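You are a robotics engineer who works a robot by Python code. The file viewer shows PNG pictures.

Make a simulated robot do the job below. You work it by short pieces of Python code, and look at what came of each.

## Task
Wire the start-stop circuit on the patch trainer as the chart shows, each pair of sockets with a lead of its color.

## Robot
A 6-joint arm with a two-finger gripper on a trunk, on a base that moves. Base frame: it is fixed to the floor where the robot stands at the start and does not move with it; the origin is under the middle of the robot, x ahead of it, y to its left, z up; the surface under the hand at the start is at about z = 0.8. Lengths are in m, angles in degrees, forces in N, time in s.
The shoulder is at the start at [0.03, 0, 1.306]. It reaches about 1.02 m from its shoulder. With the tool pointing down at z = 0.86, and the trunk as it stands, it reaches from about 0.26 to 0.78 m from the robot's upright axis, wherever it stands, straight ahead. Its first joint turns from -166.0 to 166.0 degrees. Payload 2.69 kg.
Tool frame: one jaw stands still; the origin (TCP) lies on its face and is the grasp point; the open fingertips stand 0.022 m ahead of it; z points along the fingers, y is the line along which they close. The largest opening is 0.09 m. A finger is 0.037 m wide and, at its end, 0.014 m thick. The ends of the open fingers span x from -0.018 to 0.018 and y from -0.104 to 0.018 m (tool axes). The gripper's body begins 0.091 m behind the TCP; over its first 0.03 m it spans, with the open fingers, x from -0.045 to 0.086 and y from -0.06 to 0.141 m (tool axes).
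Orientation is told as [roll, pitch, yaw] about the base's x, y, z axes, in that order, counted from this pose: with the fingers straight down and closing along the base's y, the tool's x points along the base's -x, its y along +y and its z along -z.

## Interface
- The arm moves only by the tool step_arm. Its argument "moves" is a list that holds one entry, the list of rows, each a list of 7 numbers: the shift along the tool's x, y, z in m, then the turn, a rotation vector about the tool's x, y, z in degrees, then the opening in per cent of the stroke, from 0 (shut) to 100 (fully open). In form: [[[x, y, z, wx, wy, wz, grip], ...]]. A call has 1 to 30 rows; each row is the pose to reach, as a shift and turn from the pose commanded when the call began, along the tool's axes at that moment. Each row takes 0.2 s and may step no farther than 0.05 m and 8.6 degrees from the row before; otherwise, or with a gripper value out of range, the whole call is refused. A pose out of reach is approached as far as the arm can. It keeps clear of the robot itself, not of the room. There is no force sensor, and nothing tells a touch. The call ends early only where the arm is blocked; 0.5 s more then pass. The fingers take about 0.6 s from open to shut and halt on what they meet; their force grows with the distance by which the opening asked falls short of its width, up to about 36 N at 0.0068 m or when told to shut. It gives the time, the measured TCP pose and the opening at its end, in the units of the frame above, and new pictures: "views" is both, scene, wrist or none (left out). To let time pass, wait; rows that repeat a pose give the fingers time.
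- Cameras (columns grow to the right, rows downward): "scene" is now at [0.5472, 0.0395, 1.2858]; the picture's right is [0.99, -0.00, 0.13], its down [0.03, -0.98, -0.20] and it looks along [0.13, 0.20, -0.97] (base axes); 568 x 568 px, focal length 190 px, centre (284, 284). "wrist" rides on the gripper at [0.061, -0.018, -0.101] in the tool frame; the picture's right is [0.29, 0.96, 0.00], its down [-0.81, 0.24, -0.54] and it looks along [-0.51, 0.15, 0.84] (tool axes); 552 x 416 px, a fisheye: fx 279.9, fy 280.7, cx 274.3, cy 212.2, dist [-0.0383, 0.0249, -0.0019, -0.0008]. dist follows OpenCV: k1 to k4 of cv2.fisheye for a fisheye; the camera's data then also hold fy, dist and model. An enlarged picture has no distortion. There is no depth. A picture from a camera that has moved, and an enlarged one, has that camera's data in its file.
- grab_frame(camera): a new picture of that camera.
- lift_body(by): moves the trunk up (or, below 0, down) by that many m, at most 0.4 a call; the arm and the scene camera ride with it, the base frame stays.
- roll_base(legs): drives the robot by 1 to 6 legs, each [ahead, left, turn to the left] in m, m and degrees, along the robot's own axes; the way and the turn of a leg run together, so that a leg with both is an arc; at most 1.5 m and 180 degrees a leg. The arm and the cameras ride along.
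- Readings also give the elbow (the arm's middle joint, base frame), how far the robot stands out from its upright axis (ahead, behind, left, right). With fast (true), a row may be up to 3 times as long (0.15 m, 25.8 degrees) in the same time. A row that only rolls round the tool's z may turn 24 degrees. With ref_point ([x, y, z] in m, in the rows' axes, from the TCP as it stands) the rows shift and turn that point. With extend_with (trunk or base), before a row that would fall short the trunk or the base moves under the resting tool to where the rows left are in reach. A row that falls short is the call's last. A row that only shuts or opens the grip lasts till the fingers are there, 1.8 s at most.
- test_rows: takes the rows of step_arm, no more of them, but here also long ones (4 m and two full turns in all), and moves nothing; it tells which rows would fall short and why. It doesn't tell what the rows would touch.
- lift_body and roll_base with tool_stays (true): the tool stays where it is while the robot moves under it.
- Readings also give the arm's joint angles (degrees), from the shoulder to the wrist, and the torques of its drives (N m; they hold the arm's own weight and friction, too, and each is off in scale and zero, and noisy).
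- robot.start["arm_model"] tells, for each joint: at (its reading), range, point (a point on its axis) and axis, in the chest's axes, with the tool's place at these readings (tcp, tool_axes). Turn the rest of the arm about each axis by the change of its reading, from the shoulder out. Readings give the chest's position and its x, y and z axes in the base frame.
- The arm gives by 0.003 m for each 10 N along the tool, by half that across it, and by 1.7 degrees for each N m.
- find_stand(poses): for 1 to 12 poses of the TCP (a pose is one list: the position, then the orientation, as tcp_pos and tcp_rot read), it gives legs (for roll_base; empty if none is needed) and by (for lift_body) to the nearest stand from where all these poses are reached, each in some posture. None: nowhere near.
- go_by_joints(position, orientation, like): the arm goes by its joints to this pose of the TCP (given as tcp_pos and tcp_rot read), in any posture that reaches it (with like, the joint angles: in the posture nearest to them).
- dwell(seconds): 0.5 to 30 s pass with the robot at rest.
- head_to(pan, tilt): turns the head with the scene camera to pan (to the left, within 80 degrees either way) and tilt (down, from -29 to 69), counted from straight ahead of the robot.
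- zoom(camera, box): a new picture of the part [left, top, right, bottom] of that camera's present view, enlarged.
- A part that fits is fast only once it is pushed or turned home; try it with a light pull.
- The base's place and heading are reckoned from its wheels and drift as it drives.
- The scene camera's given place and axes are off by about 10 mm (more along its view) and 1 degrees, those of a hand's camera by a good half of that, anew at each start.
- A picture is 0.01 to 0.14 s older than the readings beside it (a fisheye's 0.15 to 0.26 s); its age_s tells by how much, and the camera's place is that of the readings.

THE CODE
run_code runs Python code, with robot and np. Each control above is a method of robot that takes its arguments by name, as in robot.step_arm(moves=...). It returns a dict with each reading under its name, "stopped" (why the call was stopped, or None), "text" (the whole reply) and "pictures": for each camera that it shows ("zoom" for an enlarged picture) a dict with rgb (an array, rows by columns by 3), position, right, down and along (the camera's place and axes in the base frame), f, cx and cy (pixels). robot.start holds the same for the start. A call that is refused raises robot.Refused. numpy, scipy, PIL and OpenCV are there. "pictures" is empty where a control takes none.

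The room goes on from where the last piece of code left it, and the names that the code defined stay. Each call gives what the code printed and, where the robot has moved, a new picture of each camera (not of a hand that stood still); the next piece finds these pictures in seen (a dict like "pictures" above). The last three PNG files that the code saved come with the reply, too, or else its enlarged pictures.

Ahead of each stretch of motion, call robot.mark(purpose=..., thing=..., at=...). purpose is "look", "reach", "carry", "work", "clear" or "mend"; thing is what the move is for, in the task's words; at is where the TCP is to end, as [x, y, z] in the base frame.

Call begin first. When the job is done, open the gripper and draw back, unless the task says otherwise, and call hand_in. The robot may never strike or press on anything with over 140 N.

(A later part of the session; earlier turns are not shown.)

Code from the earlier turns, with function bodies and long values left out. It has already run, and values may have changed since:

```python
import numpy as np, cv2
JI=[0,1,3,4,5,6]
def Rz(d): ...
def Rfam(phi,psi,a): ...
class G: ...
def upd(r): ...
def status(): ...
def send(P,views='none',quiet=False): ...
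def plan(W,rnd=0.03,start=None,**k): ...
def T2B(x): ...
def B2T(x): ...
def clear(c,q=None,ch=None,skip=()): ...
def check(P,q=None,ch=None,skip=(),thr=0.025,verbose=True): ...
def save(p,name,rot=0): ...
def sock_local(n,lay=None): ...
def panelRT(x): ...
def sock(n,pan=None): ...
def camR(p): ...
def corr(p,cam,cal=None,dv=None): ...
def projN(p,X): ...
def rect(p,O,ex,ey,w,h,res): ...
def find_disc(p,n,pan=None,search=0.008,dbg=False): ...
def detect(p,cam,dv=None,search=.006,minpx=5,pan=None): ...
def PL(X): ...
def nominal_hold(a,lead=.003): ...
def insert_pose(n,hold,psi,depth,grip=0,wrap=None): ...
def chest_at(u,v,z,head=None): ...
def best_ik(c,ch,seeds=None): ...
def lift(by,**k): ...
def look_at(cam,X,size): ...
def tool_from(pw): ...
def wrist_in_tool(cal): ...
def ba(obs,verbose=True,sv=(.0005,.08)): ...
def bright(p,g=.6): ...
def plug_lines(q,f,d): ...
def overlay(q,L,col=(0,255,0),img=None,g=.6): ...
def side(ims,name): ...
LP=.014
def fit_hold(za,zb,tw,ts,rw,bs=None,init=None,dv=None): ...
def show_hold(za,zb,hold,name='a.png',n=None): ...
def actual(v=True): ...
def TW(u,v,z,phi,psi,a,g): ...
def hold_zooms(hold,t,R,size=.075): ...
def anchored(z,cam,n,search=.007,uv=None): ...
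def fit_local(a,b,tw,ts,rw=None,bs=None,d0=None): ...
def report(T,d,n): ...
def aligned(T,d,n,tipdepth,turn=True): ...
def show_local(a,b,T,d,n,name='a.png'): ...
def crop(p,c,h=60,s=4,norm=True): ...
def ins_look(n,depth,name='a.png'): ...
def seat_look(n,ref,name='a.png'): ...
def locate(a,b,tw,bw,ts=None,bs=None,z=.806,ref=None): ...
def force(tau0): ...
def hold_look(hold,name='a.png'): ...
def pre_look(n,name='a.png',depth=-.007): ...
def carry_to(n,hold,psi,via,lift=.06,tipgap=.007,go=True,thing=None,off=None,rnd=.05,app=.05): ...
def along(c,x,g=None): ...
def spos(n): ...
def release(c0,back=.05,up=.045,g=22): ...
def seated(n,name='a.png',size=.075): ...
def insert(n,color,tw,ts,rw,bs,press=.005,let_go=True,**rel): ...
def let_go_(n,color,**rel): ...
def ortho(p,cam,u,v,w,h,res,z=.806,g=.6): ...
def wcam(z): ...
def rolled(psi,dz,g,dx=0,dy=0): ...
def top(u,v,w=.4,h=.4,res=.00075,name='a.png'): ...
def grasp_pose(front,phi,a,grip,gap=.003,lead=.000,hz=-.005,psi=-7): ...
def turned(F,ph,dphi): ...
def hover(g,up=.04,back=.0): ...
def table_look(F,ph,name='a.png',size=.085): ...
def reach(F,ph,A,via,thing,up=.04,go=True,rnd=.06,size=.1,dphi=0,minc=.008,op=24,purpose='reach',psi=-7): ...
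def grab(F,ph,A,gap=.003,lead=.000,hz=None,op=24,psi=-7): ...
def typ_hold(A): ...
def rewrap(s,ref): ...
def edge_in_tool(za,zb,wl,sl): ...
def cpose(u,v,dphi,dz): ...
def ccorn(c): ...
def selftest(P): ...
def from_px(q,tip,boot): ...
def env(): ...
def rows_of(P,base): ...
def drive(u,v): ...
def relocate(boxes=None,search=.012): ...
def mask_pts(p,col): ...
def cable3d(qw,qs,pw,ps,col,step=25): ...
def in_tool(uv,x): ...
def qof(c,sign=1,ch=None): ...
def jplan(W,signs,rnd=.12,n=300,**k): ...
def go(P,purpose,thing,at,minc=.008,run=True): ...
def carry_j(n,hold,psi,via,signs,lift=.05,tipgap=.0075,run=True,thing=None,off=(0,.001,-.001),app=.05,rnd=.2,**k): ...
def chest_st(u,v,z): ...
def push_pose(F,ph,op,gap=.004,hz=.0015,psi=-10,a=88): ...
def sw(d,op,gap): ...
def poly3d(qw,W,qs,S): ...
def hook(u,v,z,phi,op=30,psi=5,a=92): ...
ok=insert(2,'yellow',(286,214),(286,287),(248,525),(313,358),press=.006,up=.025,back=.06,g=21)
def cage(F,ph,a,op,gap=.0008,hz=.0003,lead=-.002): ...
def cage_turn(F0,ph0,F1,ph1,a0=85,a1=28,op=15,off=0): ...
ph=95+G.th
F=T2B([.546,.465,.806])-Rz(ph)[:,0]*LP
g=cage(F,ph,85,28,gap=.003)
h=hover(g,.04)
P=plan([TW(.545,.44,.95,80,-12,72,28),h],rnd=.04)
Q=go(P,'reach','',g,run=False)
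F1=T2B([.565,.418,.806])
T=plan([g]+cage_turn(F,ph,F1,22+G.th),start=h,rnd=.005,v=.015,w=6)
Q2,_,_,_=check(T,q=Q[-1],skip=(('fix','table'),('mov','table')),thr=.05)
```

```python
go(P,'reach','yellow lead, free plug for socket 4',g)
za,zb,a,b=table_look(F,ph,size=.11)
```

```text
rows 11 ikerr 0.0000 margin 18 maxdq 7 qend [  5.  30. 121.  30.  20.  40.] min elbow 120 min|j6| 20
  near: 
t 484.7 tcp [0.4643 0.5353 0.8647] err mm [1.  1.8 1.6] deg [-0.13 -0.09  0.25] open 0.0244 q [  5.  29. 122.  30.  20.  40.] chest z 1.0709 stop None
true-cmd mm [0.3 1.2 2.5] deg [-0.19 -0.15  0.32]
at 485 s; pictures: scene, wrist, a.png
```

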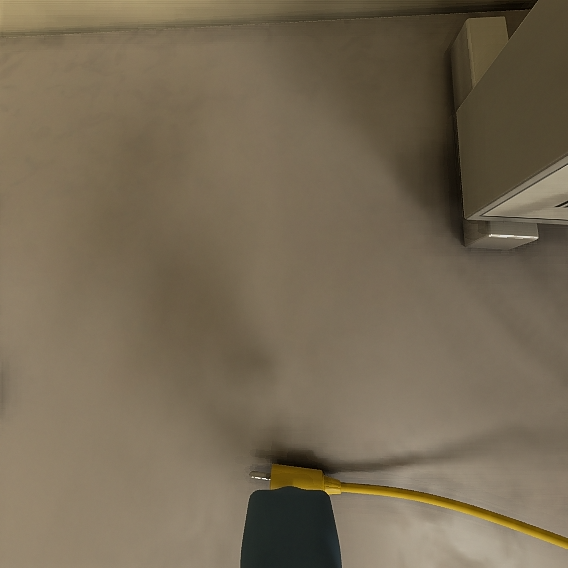

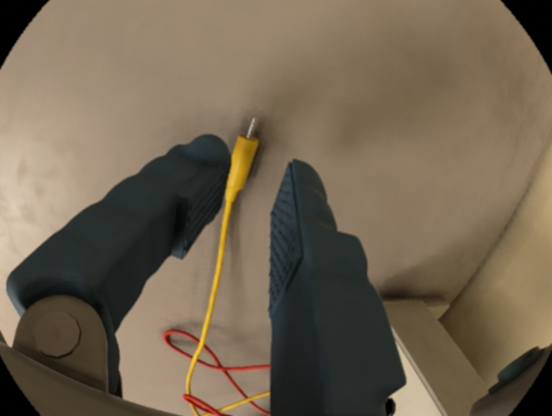

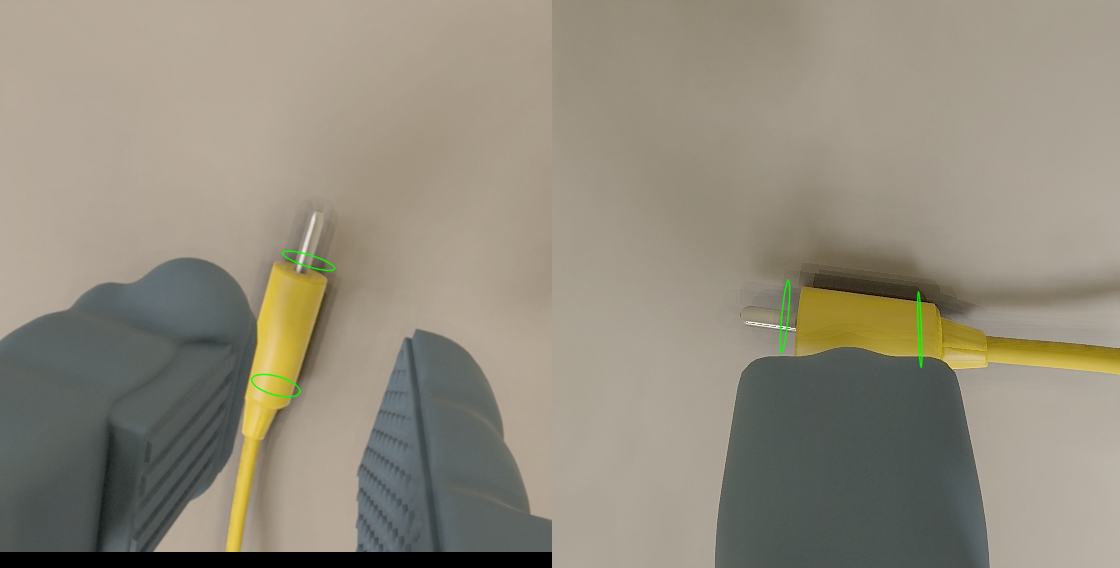

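```python
F,ph=locate(a,b,(318,212),(253,436),(189,316),(434,352))
off=G.off[:2].copy()
g=cage(F,ph,85,26,gap=.003,hz=-.001);g[:2]-=off;u_=g.copy();u_[2]+=.015
g1=cage(F,ph,85,15,hz=-.001);g1[:2]-=off
W=cage_turn(F,ph,F1,22+G.th,off=off)
for c in W: c[2]-=.0013
P1=np.vstack([plan([u_,g],rnd=.004,v=.02),[g1,g1]]);T=plan(W,start=g1,rnd=.004,v=.015,w=6)
assert selftest(np.vstack([P1,T]))
robot.mark(purpose='work',thing='yellow lead, turn its free plug for the grip',at=[float(x) for x in T[-1][:3]])
tau0=np.array(G.st['joint torques']);send(P1);Fz=force(tau0);print(Fz)
if Fz[2]<-5.5: T[:,2]+=.0012
send(T);actual()
za,zb,a,b=table_look(F1,22+G.th,size=.08)
```

```text
wrist: tip [0.5457 0.4615 0.806 ] len 56.2 phi(table) 93.4 | scene: diff mm [-0.4 -0.3  0. ] phi 92.7 | stereo z 0.8063 0.8070
t 486.2 tcp [0.4615 0.5295 0.8225] err mm [1.1 1.7 0.7] deg [-0.03 -0.47  0.06] open 0.0133 q [  6.  34. 123.  42.  14.  28.] chest z 1.0709 stop None
[-5.1392  0.3706  1.0942]
t 490.3 tcp [0.4565 0.5013 0.8249] err mm [-0.7  0.5 -0.1] deg [-0.02 -0.01 -0.08] open 0.0133 q [ 25.  48. 137. 127.  65. -12.] chest z 1.0712 stop None
true-cmd mm [-0.2 -0.  -0.4] deg [ 0.02  0.04 -0.12]
at 490 s; pictures: scene, wrist, a.png
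```

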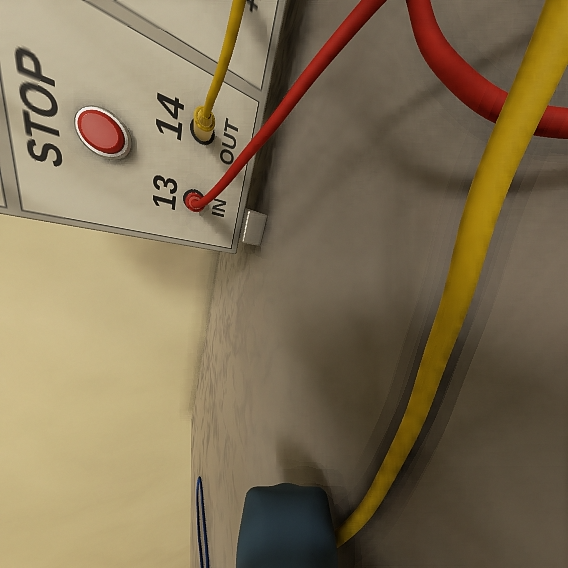

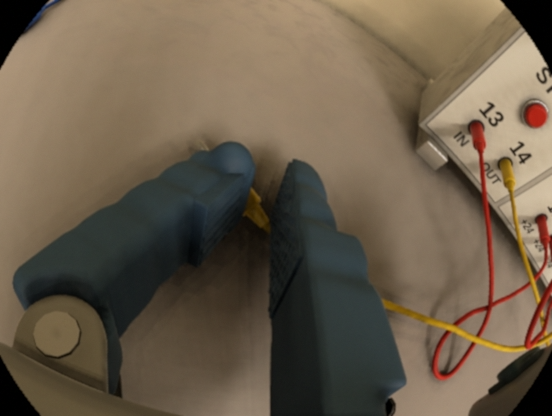

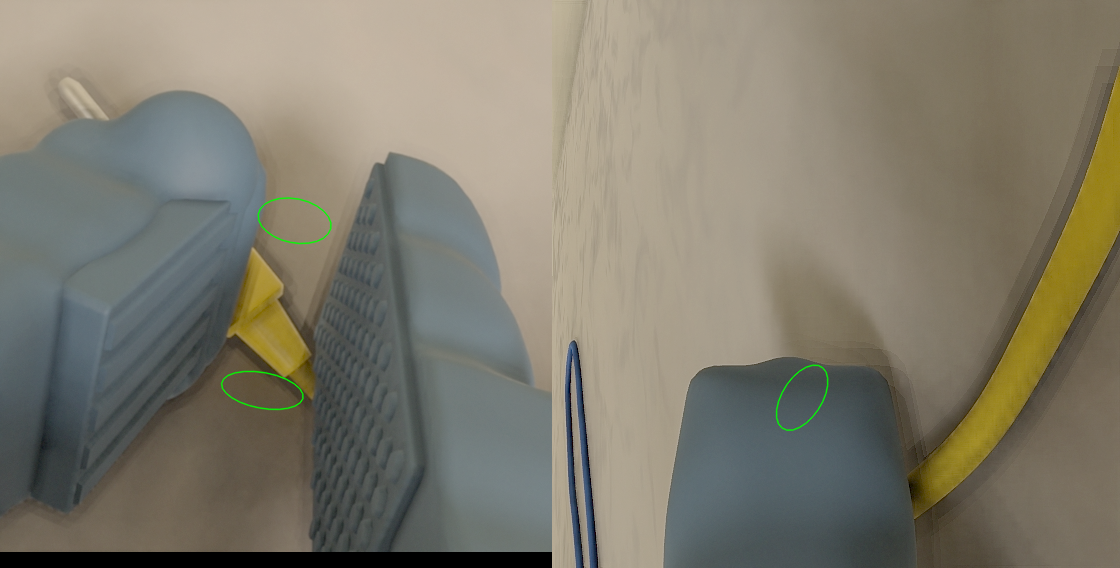

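```python
F,ph=locate(a,b,(63,80),(298,365),ref=80)
c=G.cmd.copy();c[6]=26;c1=c.copy();c1[2]+=.016
F2,ph2=turned(F,ph,8)
g=cage(F2,ph2,74,30,gap=.004,lead=-.006);h=hover(g,.03)
P=plan([c1,h],rnd=.008,v=.025)
go(P,'mend','yellow lead, cage its free plug again',g,minc=-.008)
za,zb,a,b=table_look(F2,ph2,size=.11)
```

```text
wrist: tip [0.56   0.4601 0.806 ] len 58.4 phi(table) 73.5
rows 12 ikerr 0.0000 margin 11 maxdq 10 qend [ 10.  33. 119.  45.  26.  34.] min elbow 119 min|j6| 26
  near: head/p1 -5@8, mov/table 1@0, fix/table 6@0, head/p2 23@7, body/table 27@0
t 493.8 tcp [0.4669 0.5303 0.8546] err mm [ 0.4  0.8 -1.2] deg [-0.28 -0.18 -0.02] open 0.0264 q [ 10.  32. 120.  46.  26.  34.] chest z 1.0723 stop None
true-cmd mm [ 0.4 -0.5 -0.3] deg [-0.19 -0.12  0.2 ]
at 494 s; pictures: scene, wrist, a.png
```

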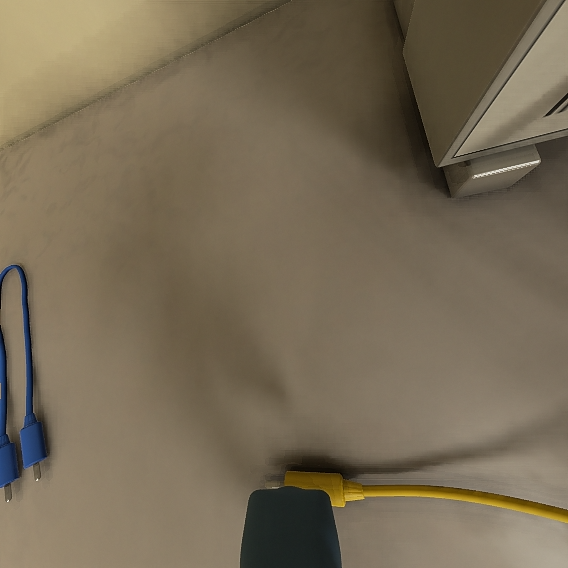

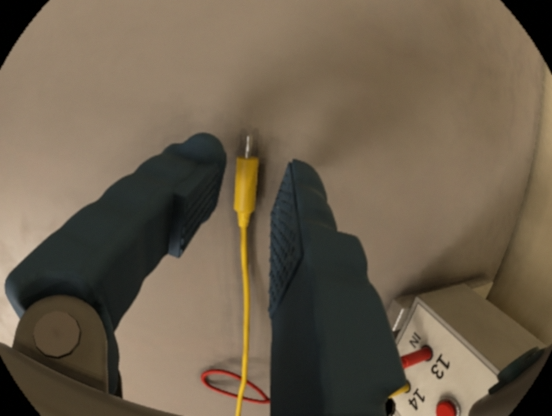

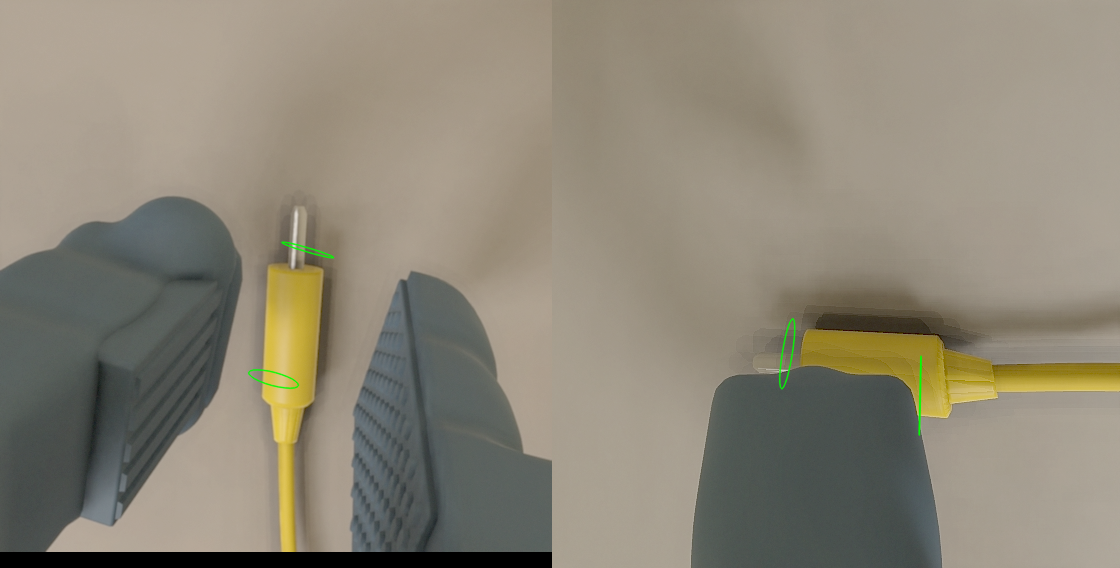

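```python
F,ph=locate(a,b,(299,207),(286,440))
gU=grasp_pose(F,ph,88,23,gap=.002,lead=-.003,hz=-.0015,psi=-20);print(np.round(qof(gU,1)[JI]),{k:round(v*1000) for k,v in clear(gU).items() if v<.05})
phm=252+G.th;Fm=T2B([.462,.062,.806])
gM=grasp_pose(Fm,phm,88,0,gap=.0,lead=-.003,hz=.0005,psi=-20);print(np.round(qof(gM,1)[JI]),{k:round(v*1000) for k,v in clear(gM).items() if v<.05})
for dp in(10,20):
    g=grasp_pose(*turned(Fm,phm,dp),28,28);R=Rfam(*g[3:6]);print(dp,np.round(qof(g,1)[JI]),np.round(B2T(g[:3]+R@[0,0,-.21]),3),np.round(B2T(g[:3]+R@[0,.09,-.162]),3),{k:round(v*1000) for k,v in clear(g,qof(g,1),G.ch).items() if v<.07})
```

```text
wrist: tip [0.5501 0.4563 0.806 ] len 55.3 phi(table) 93.2
[  6.  35. 126.  82.   9. -11.] {('fix', 'table'): -1, ('mov', 'table'): -14}
[  34.   58.   72.  -12.   68. -111.] {('fix', 'table'): 0, ('mov', 'table'): -5}
10 [ 18.  54. 108. -98.  58. -27.] [0.5   0.272 0.919] [0.403 0.242 0.907] {('fix', 'table'): -5, ('mov', 'table'): -10, ('body', 'table'): 17, ('rear', 'table'): 36, ('head', 'table'): 20}
20 [  20.   53.  115. -113.   57.  -21.] [0.467 0.274 0.919] [0.377 0.229 0.907] {('fix', 'table'): -5, ('mov', 'table'): -10, ('body', 'table'): 17, ('rear', 'table'): 36, ('head', 'table'): 20}
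at 494 s; pictures: none, as the robot has not moved
```

```python
robot.mark(purpose='reach',thing='yellow lead, free plug',at=[float(x) for x in gU[:3]])
t,R=grab(F,ph,86,gap=.0025,lead=-.004,hz=-.0015,op=24,psi=-18);status()
za=look_at('wrist',F-Rz(ph)[:,0]*.015,.08);zb=look_at('scene',F-Rz(ph)[:,0]*.015,.08);side([bright(za),bright(zb)],'a.png')
```

```text
touch -10.3 N; t 496.4 tcp [0.4651 0.5279 0.8225] err mm [0.5 0.5 0.2] deg [-0.16  0.2   0.4 ] open 0.005 q [  6.  34. 125.  61.  12.   9.] chest z 1.0717 stop None
true-cmd mm [-0.7  1.6  0.5] deg [-0.17  0.06  0.35]
force [-2.2  0.4  3.8] C1 z 0.8007 reading 0.8004
t 496.4 tcp [0.4651 0.5279 0.8225] err mm [0.5 0.5 0.2] deg [-0.16  0.2   0.4 ] open 0.005 q [  6.  34. 125.  61.  12.   9.] chest z 1.0717 stop None
at 496 s; pictures: scene, wrist, a.png
```

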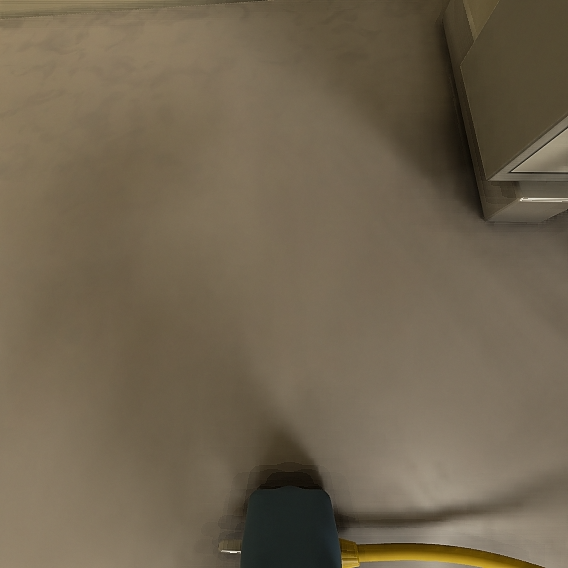

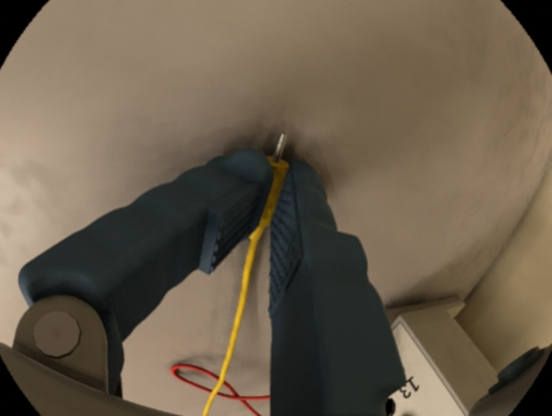

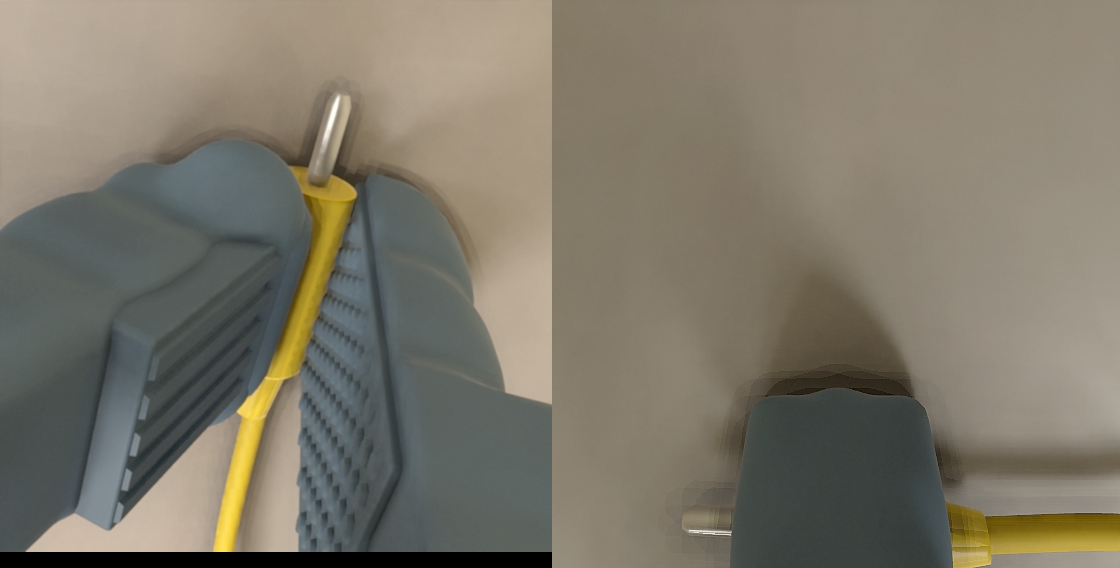

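```python
robot.mark(purpose='mend',thing='yellow lead, grip its free plug lower',at=[float(x) for x in G.cmd[:3]])
c=G.cmd.copy();c[6]=20;send([c],quiet=True);tau0=np.array(G.st['joint torques']);z0=G.p[2]
c[2]-=.0035;send([c,c],quiet=True);print(G.p[2]-z0,force(tau0))
if G.p[2]-z0<-.0026: c[2]-=.002;send([c,c],quiet=True);print(G.p[2]-z0,force(tau0))
c[6]=0;send([c]);actual();print(force(tau0))
za=look_at('wrist',F-Rz(ph)[:,0]*.015,.08);zb=look_at('scene',F-Rz(ph)[:,0]*.015,.08);side([bright(za),bright(zb)],'a.png')
```

```text
-0.0014999999999999458 [-0.1443  0.0104 -7.7476]
t 498.8 tcp [0.4623 0.5278 0.821 ] err mm [-2.3  0.4  2.2] deg [-0.69 -0.15 -0.01] open 0.0072 q [  6.  34. 125.  63.  11.   8.] chest z 1.0713 stop None
true-cmd mm [-2.7 -0.3  3.6] deg [-0.53 -0.04 -0.04]
[ 2.7436 -0.932  -6.5579]
at 499 s; pictures: scene, wrist, a.png
```

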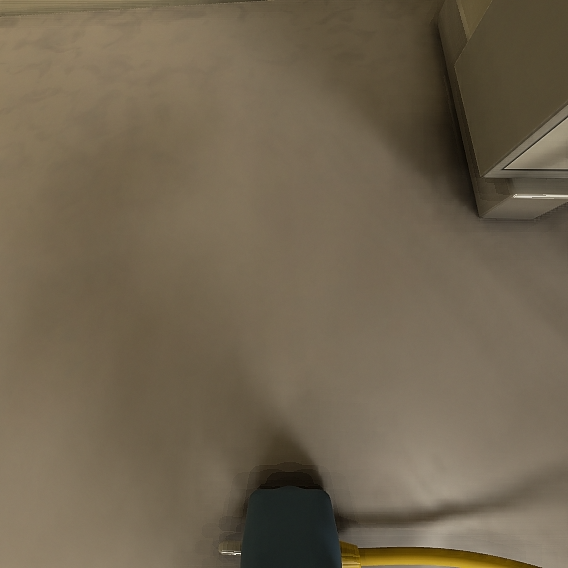

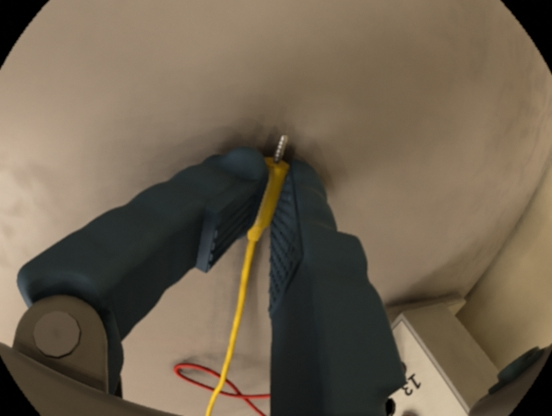

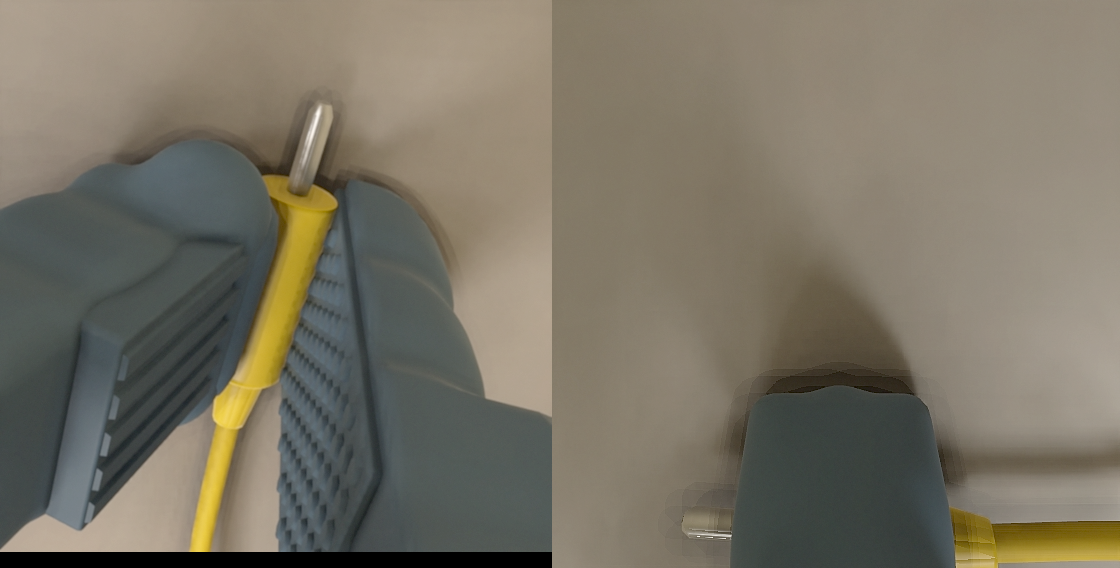

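```python
for i,l in enumerate(G.log):
    c=l[0]
    if c[6]<5 and c[5]>34 and c[2]<.95: print(i,np.round(c[2],4),np.round(c[3:6],1),l[1][2],l[5],'next',G.log[i+1][5] if i+1<len(G.log) else None, np.round(G.log[i+1][0][2],3) if i+1<len(G.log) else None)
print([ (i,np.round(l[0][4:6]).tolist(),l[1][2],l[5]) for i,l in enumerate(G.log) if l[0][6]<5 and l[0][2]<.83 and l[0][5]<=34])
```

```text
30 0.8215 [176.7   0.   90. ] 0.8224 0.0 next 0.0168 0.82
32 0.8196 [176.7 -16.   90. ] 0.8208 0.0062 next 0.0062 0.865
33 0.8646 [176.7 -16.   90. ] 0.8652 0.0062 next 0.0062 1.08
36 0.8235 [109.   0.  90.] 0.824 0.0062 next 0.0221 0.94
207 0.8223 [104. -18.  86.] 0.8225 0.005 next 0.0175 0.822
210 0.8188 [104. -18.  86.] 0.821 0.0072 next None None
[(9, [0.0, 30.0], 0.8229, 0.0097), (21, [0.0, 33.0], 0.8246, 0.0082), (39, [0.0, 28.0], 0.8241, 0.0096), (47, [0.0, 29.0], 0.8239, 0.0091), (55, [0.0, 30.0], 0.8245, 0.0093), (59, [-7.0, 27.0], 0.8231, 0.01), (68, [-10.0, 31.0], 0.824, 0.0099), (84, [-7.0, 34.0], 0.8253, 0.0104), (94, [-7.0, 28.0], 0.8237, 0.0101), (104, [-7.0, 28.0], 0.8238, 0.0109), (115, [-7.0, 28.0], 0.8238, 0.01), (125, [-8.0, 28.0], 0.8229, 0.0103), (136, [-7.0, 28.0], 0.8235, 0.0102), (146, [-8.0, 28.0], 0.8231, 0.01), (158, [-7.0, 28.0], 0.8241, 0.0102), (169, [-8.0, 28.0], 0.8237, 0.0095), (172, [-7.0, 28.0], 0.8231, 0.0099), (180, [-7.0, 28.0], 0.8231, 0.0104), (195, [-7.0, 28.0], 0.8244, 0.0101)]
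at 499 s; pictures: none, as the robot has not moved
```

```python
c0=G.cmd.copy();c0[:2]=G.p[:2]-G.off[:2]*0;c0[2]=.8222
def moved(Fn,phn,dz=0):
    c=c0.copy();c[:3]=np.r_[Fn[:2],0]+Rz(phn-ph)@np.r_[c0[:2]-F[:2],0]+[0,0,c0[2]+dz];c[3]+=phn-ph;c[6]=0;return c
tp=lambda u,v:T2B([u,v,.806])
W=[moved(tp(.445,.39),135+G.th,.06),moved(tp(.40,.25),180+G.th,.06),moved(tp(.425,.11),228+G.th,.05),moved(Fm,phm,.025),moved(Fm,phm,0)]
c1=moved(F,ph,.035);P1=plan([c1],v=.02);P2=plan(W,start=c1,rnd=.02,v=.035)
Q,w,me,mm=check(np.vstack([P1,P2]),thr=.04,skip=(('fix','table'),('mov','table')));print(np.round(Q[::3][:,JI]));assert selftest(np.vstack([P1,P2]))
robot.mark(purpose='carry',thing='yellow lead, lay its free plug where it can be gripped',at=[float(x) for x in W[-1][:3]])
send(P1)
if G.st['opening']>.005:
    send(P2);actual()
    top(.5,.14,w=.38,h=.36,res=.0006,name='b.png')
```

```text
rows 28 ikerr 0.0000 margin 19 maxdq 9 qend [  33.   57.   74.  -13.   64. -110.] min elbow 74 min|j6| 12
  near: 
[[   6.   35.  124.   61.   12.    9.]
 [   6.   30.  124.   47.   14.   24.]
 [   9.   29.  126.   47.   18.   13.]
 [  18.   26.  128.   41.   28.  -11.]
 [  26.   28.  123.   28.   39.  -30.]
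 [  32.   32.  113.   16.   50.  -48.]
 [  34.   39.  101.    6.   58.  -65.]
 [  35.   45.   89.   -3.   64.  -84.]
 [  34.   51.   79.  -10.   66. -103.]
 [  33.   57.   74.  -13.   64. -110.]]
t 500.3 tcp [0.4622 0.5289 0.8565] err mm [-0.1  1.1 -0.7] deg [-0.36  0.15  0.2 ] open 0.0072 q [  6.  29. 125.  45.  14.  26.] chest z 1.0711 stop None
t 505.4 tcp [0.4436 0.1652 0.8239] err mm [0.6 0.2 1.7] deg [ 0.08 -0.25  0.14] open 0.0065 q [  33.   55.   76.  -13.   63. -110.] chest z 1.0716 stop None
true-cmd mm [ 1.  -0.3  1.5] deg [ 0.08 -0.32  0.13]
at 505 s; pictures: scene, wrist, b.png
```

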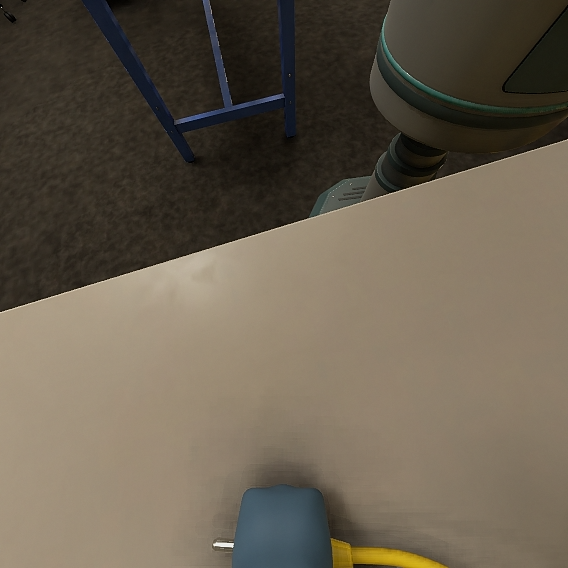

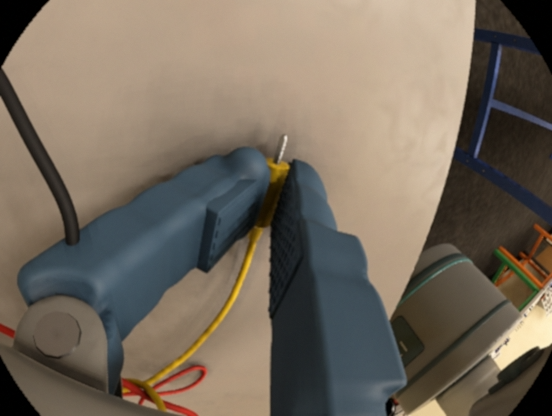

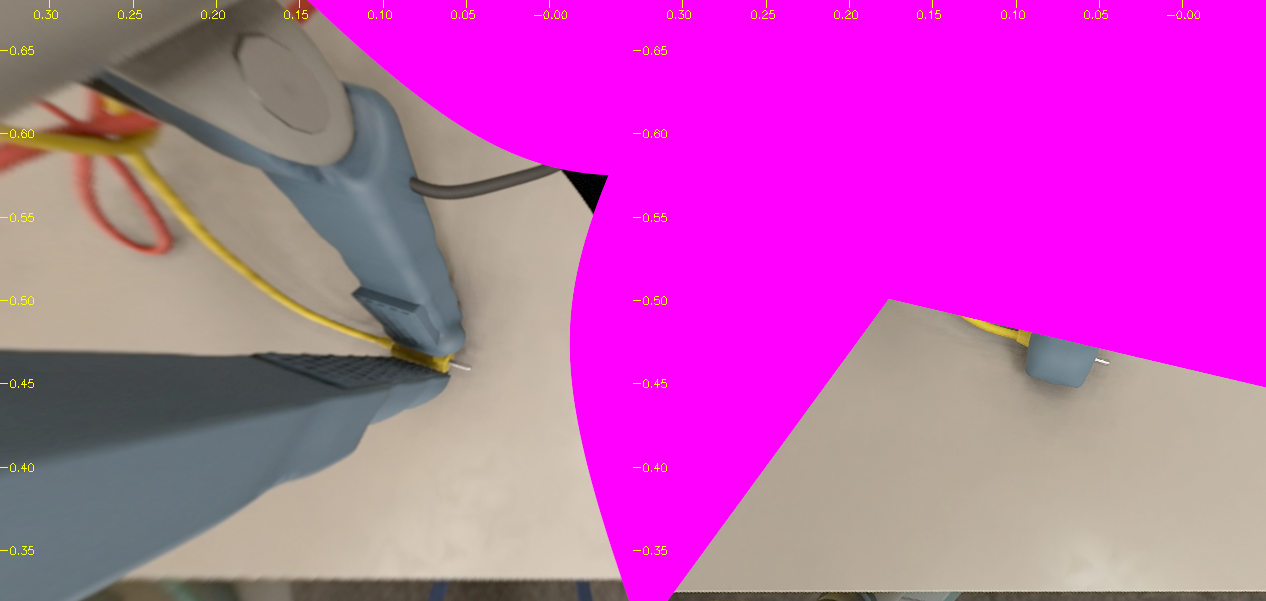

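```python
e=G.cmd.copy();e[6]=24;e1=e.copy();e1[2]+=.006;e1[:3]+=Rfam(*e[3:6])[:,1]*.002;e2=e1.copy();e2[2]+=.025;e2[4]=-14;e2[5]=78
F,ph=Fm.copy(),248+G.th
g=grasp_pose(*turned(F,ph,16),28,30);h=hover(g,.04)
P=np.vstack([[e],plan([e1,e2,h],start=e,rnd=.01,v=.03)])
go(P,'reach','yellow lead, free plug for socket 4',g,minc=-.014)
za,zb,a,b=table_look(F,ph,size=.1)
```

```text
rows 12 ikerr 0.0000 margin 35 maxdq 13 qend [ 18.  49. 112. -98.  57. -30.] min elbow 75 min|j6| 45
  near: mov/table -11@0, fix/table 0@0
t 508.9 tcp [0.4396 0.1764 0.8621] err mm [ 0.8 -1.5  1.1] deg [-0.26 -0.16  0.29] open 0.0269 q [ 18.  48. 112. -99.  58. -30.] chest z 1.0709 stop None
true-cmd mm [ 0.3  0.2 -0.1] deg [-0.26 -0.07  0.16]
at 509 s; pictures: scene, wrist, a.png
```

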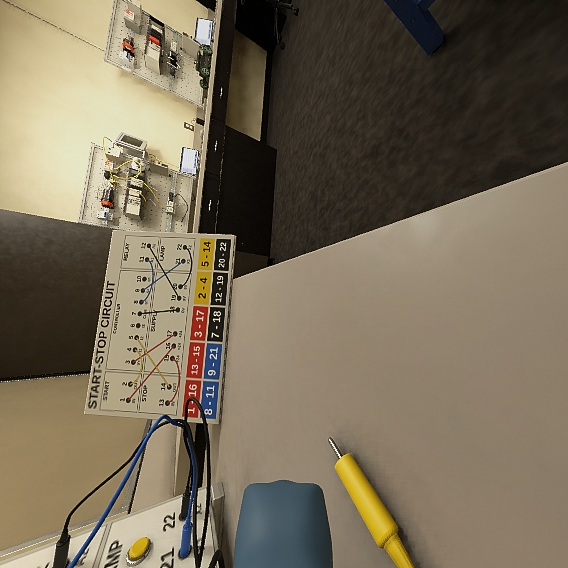

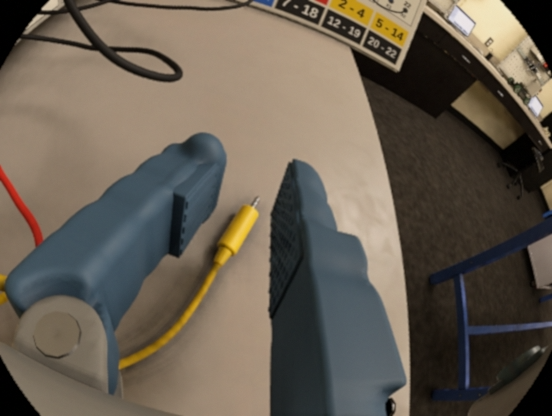

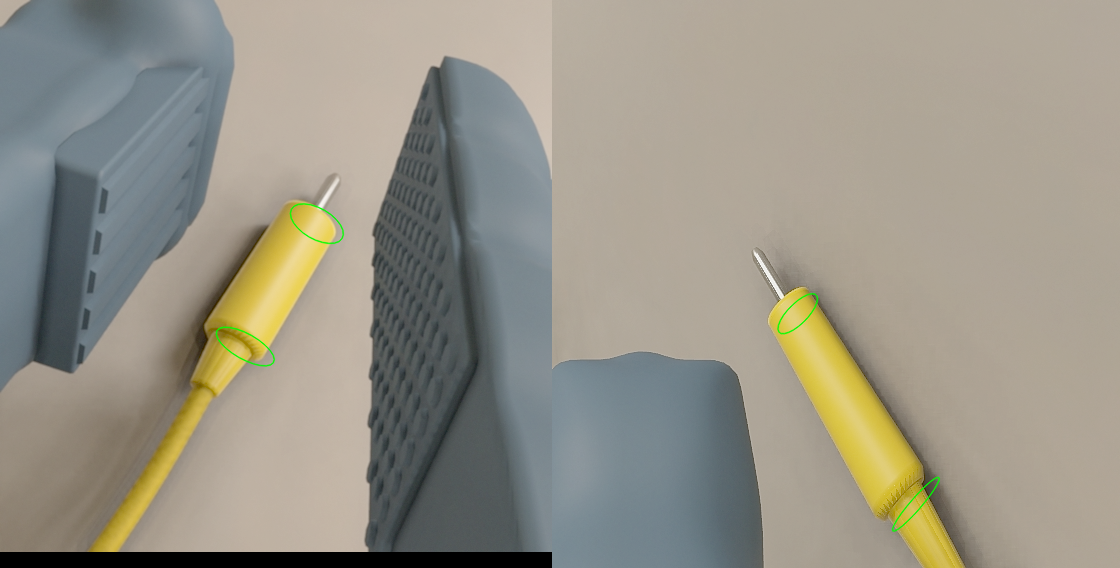

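```python
F,ph=locate(a,b,(337,174),(204,390))
t,R=grab(*turned(F,ph,13),28,gap=.0045,lead=.0005,op=28); 
hold=typ_hold(28); za,zb=hold_look(hold)[:2]
```

```text
wrist: tip [0.4584 0.0491 0.806 ] len 55.4 phi(table) 247.1
touch -5.6 N; t 510.7 tcp [0.4437 0.1793 0.8248] err mm [0.9 0.4 2.3] deg [-0.17 -0.12 -0.01] open 0.0101 q [ 17.  54. 107. -95.  59. -29.] chest z 1.0709 stop None
true-cmd mm [1.1 0.3 0.6] deg [-0.18 -0.05 -0.04]
force [-0.3  1.9 -0.1] C1 z 0.7972 reading 0.7988
at 511 s; pictures: scene, wrist, a.png
```

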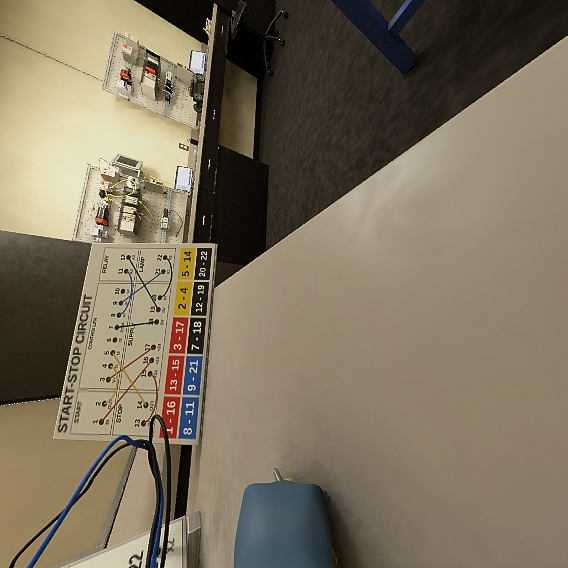

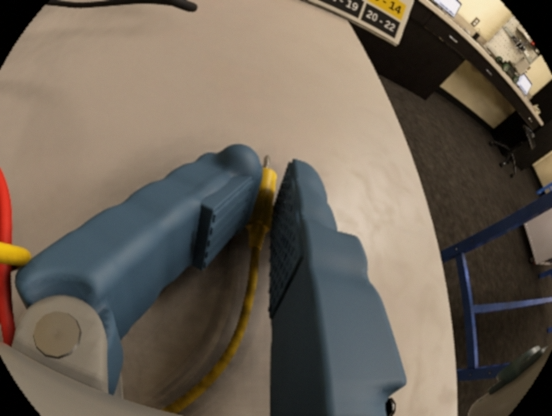

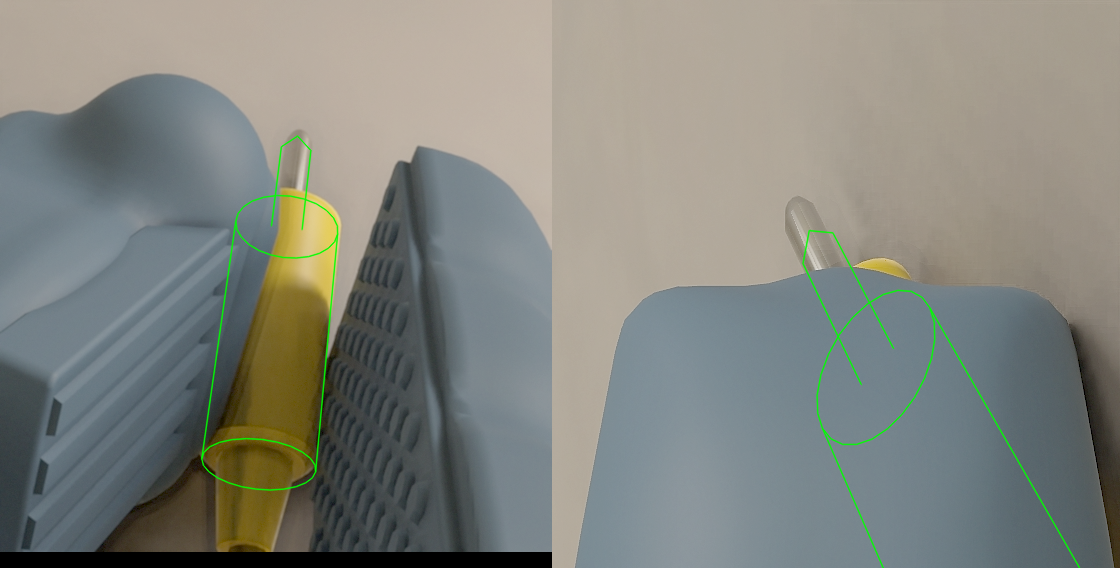

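```python
hold=fit_hold(za,zb,(299,130),(244,198),(257,453),(272,262),init=hold)
h1=typ_hold(28);p_=hold[1]+h1[1];hold=(hold[0]*.7+h1[0]*.3,p_/np.linalg.norm(p_))
for psi in(-8,-14,-20):
    s=insert_pose(4,hold,psi,0);print(psi,np.round(qof(s,1)[JI]),{k:round(v*1000) for k,v in clear(s).items() if v<.04})
via=[TW(.445,.115,.885,258,-7,42,0),TW(.43,.15,.97,218,-7,72,0),TW(.44,.18,1.03,150,-7,78,0),TW(.46,.18,1.055,85,-8,62,0),TW(.52,.16,1.055,25,-12,38,0),TW(.59,.147,1.04,-2,-14,29,0)]
P,Q=carry_to(4,hold,-14,via,lift=.015,go=False,rnd=.035);print(np.round(Q[::3][:,JI]),selftest(P))
```

```text
hold f mm [-1.  -7.6 35.7] alpha 28.7 yaw -2.1 res [ 6.2 -6.4  3.2  5.5  0.1 -2.9  4.6]
-8 [ 31.  36. 100. 111.  33.  38.] {('fix', 'panel'): 2, ('mov', 'panel'): 1, ('fix', 'p3'): 37, ('mov', 'p3'): 2, ('fix', 'p5'): 9, ('mov', 'p5'): 25}
-14 [ 30.  35. 102. 119.  32.  26.] {('fix', 'panel'): 2, ('mov', 'panel'): 1, ('fix', 'p3'): 35, ('mov', 'p3'): 2, ('fix', 'p5'): 9, ('mov', 'p5'): 24}
-20 [ 29.  35. 104. 127.  31.  14.] {('fix', 'panel'): 2, ('mov', 'panel'): 1, ('fix', 'p3'): 34, ('mov', 'p3'): 3, ('fix', 'p5'): 9, ('mov', 'p5'): 24}
rows 40 ikerr 0.0000 margin 33 maxdq 16 qend [ 31.  34. 105. 119.  34.  25.] min elbow 86 min|j6| 34
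  near: fix/p5 8@39, mov/p3 11@39
[[ 17.  52. 108. -92.  57. -31.]
 [ 20.  38. 108. -62.  50. -56.]
 [ 24.  35.  99. -34.  59. -68.]
 [ 29.  32.  95. -17.  66. -66.]
 [ 31.  32.  91.  -8.  72. -49.]
 [ 33.  30.  90.  -1.  75. -31.]
 [ 35.  29.  90.   5.  76. -11.]
 [ 37.  31.  86.  11.  81.   8.]
 [ 40.  31.  87.  20.  81.  25.]
 [ 44.  30.  90.  32.  78.  39.]
 [ 46.  28.  97.  48.  68.  46.]
 [ 46.  25. 108.  70.  54.  44.]
 [ 38.  26. 114. 109.  38.  28.]
 [ 31.  34. 105. 119.  34.  25.]] True
at 511 s; pictures: scene, wrist
```

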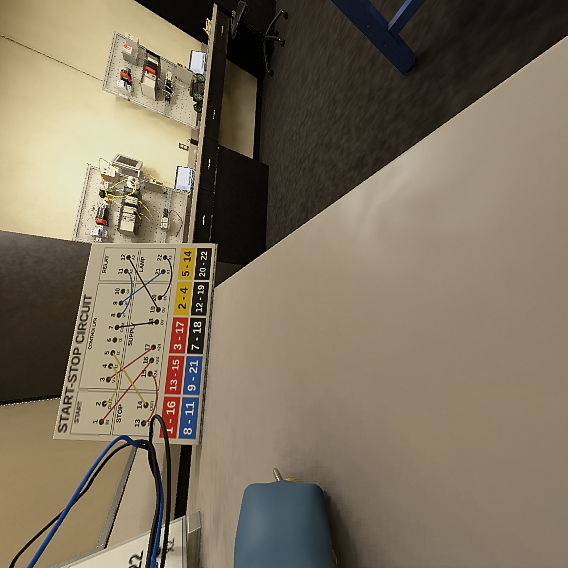

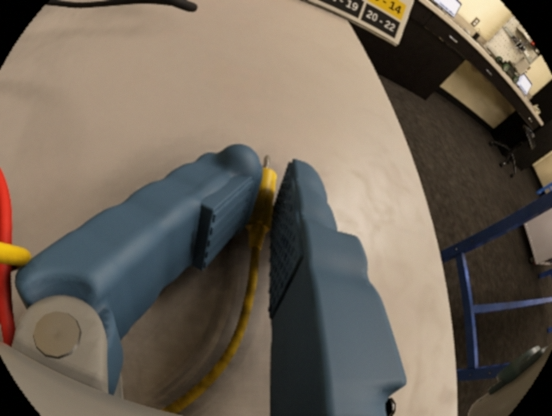

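```python
za,zb,a,b=carry_to(4,hold,-16,via,lift=.015,rnd=.035,thing='yellow lead, plug for socket 4',off=np.array([.0008,.0008,-.0008]))
```

```text
rows 40 ikerr 0.0000 margin 33 maxdq 16 qend [ 31.  33. 106. 121.  33.  21.] min elbow 86 min|j6| 33
  near: fix/p5 8@39, mov/p3 12@39
t 520.0 tcp [0.6299 0.2636 1.0254] err mm [-0.4 -0.2  0.7] deg [ 0.07 -0.18  0.26] open 0.01 q [ 31.  33. 106. 121.  34.  20.] chest z 1.0708 stop None
wrist disc off mm [-2.9 -2.8] inl 72; scene disc off mm [0.7 0.4] inl 71;
at 520 s; pictures: scene, wrist, a.png, b.png
```

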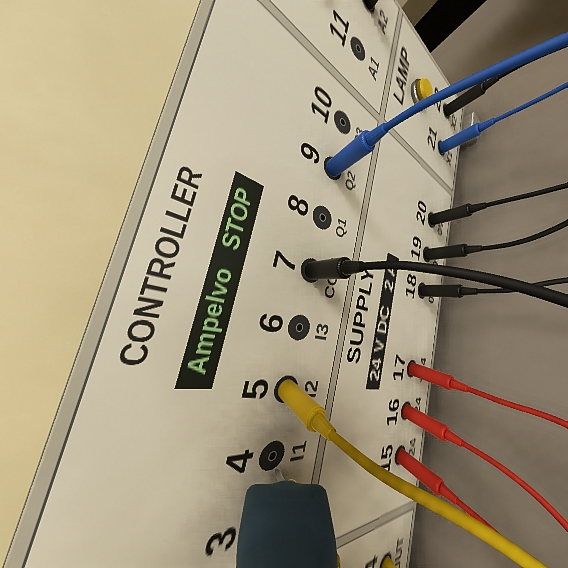

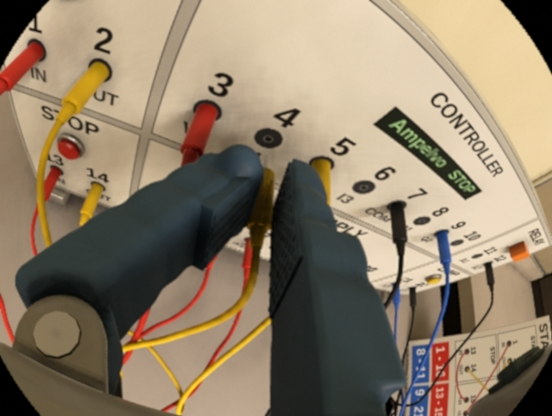

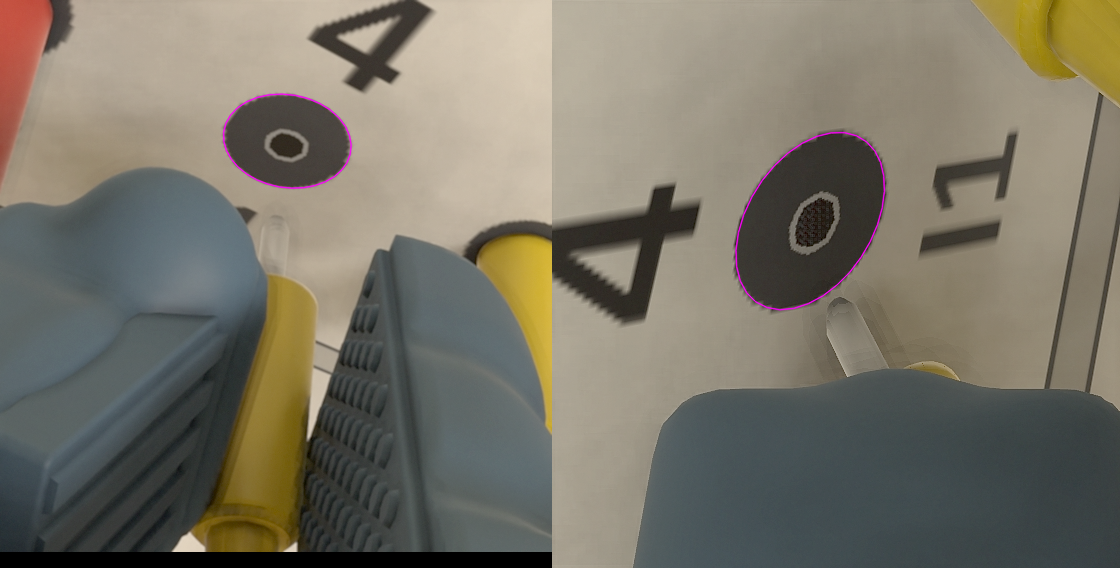

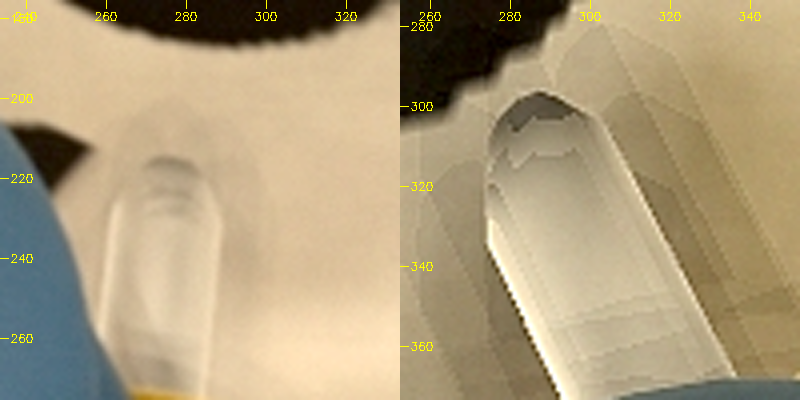

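```python
upd(robot.dwell(seconds=.5))
za,zb,a,b=pre_look(4)
```

```text
wrist disc off mm [-0.9  2.5] inl 67; scene disc off mm [0.8 0.4] inl 72;
at 521 s; pictures: scene, wrist, a.png, b.png
```

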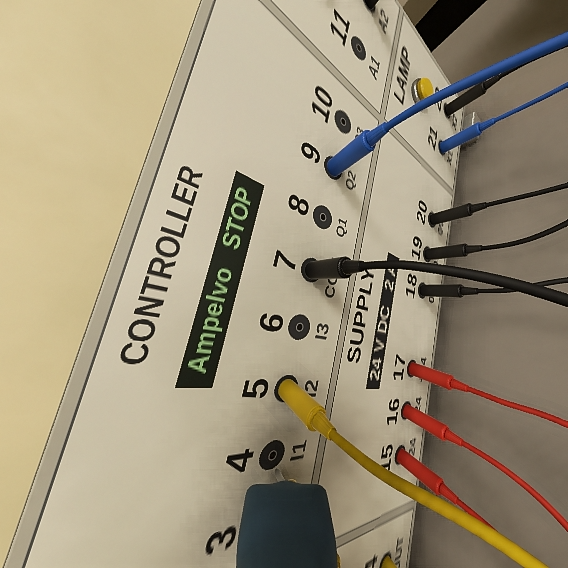

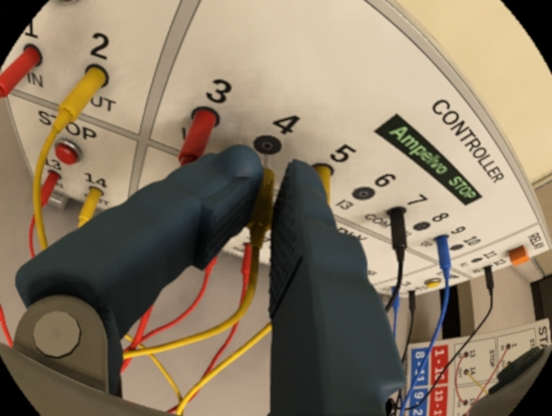

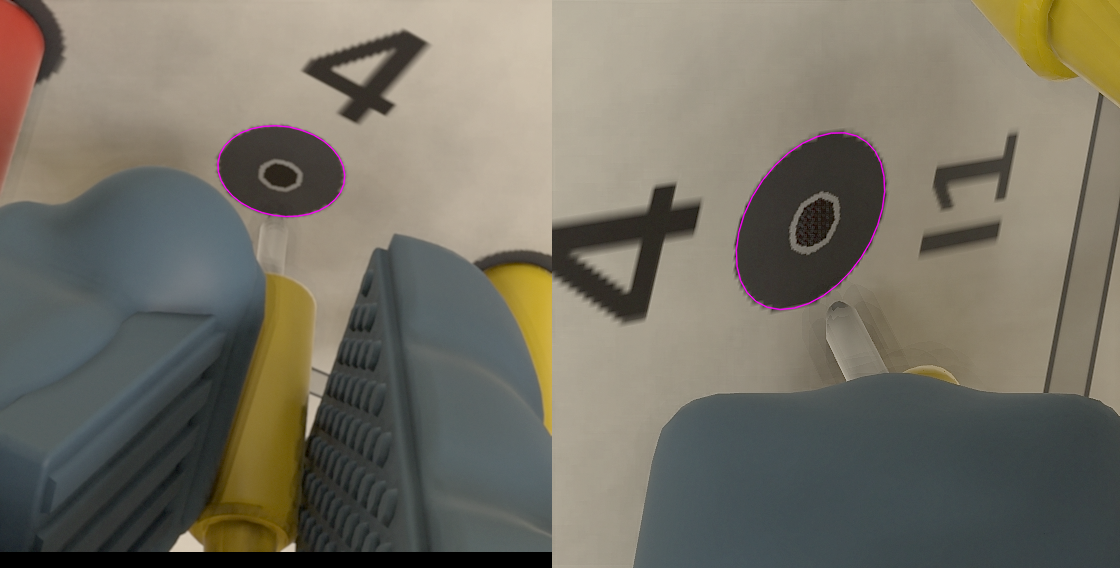

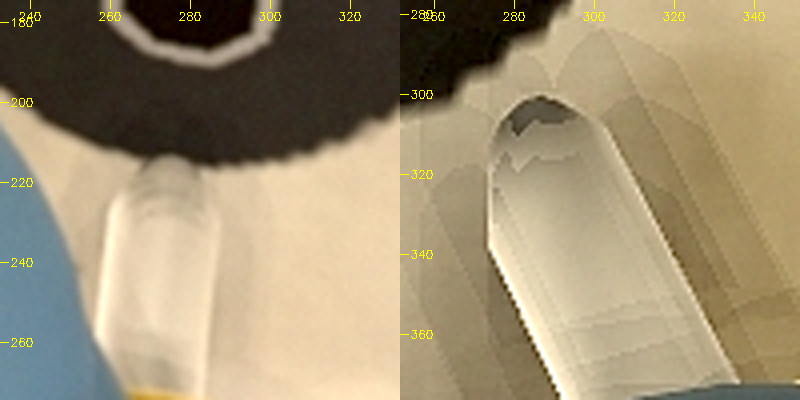

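```python
ok=insert(4,'yellow',(274,215),(285,303),(243,528),(312,371),press=.0062,up=.035,back=.06,g=19); print(ok)
```

```text
res [ 0.5  0.9 -2.2  1.5  0.3 -0.5 -0.  -1.9  2.6]
tip: depth -9.1 left 0.7 up 1.6 mm; axis left 1.0 up -1.8 deg
fed: depth 5.0 force [2.5 0.4 1.6] 0.01
pressed: depth 14.5 force [15.  -3.4  1.1] 0.0095
pulled: depth 14.4 force [0.5 0.4 3.7]
pulled: depth 14.1 force [-6.1  1.7  2.7]
t 526.4 tcp [0.592  0.2646 1.0573] err mm [-1.   2.4  0.5] deg [-0.03 -0.13  0.24] open 0.0167 q [ 34.  27. 112. 120.  36.  21.] chest z 1.0708 stop None
wrist disc off mm [-0.1  0.5] inl 30; scene disc off mm [0.7 0.3] inl 37; 
True
at 526 s; pictures: scene, wrist, a.png
```

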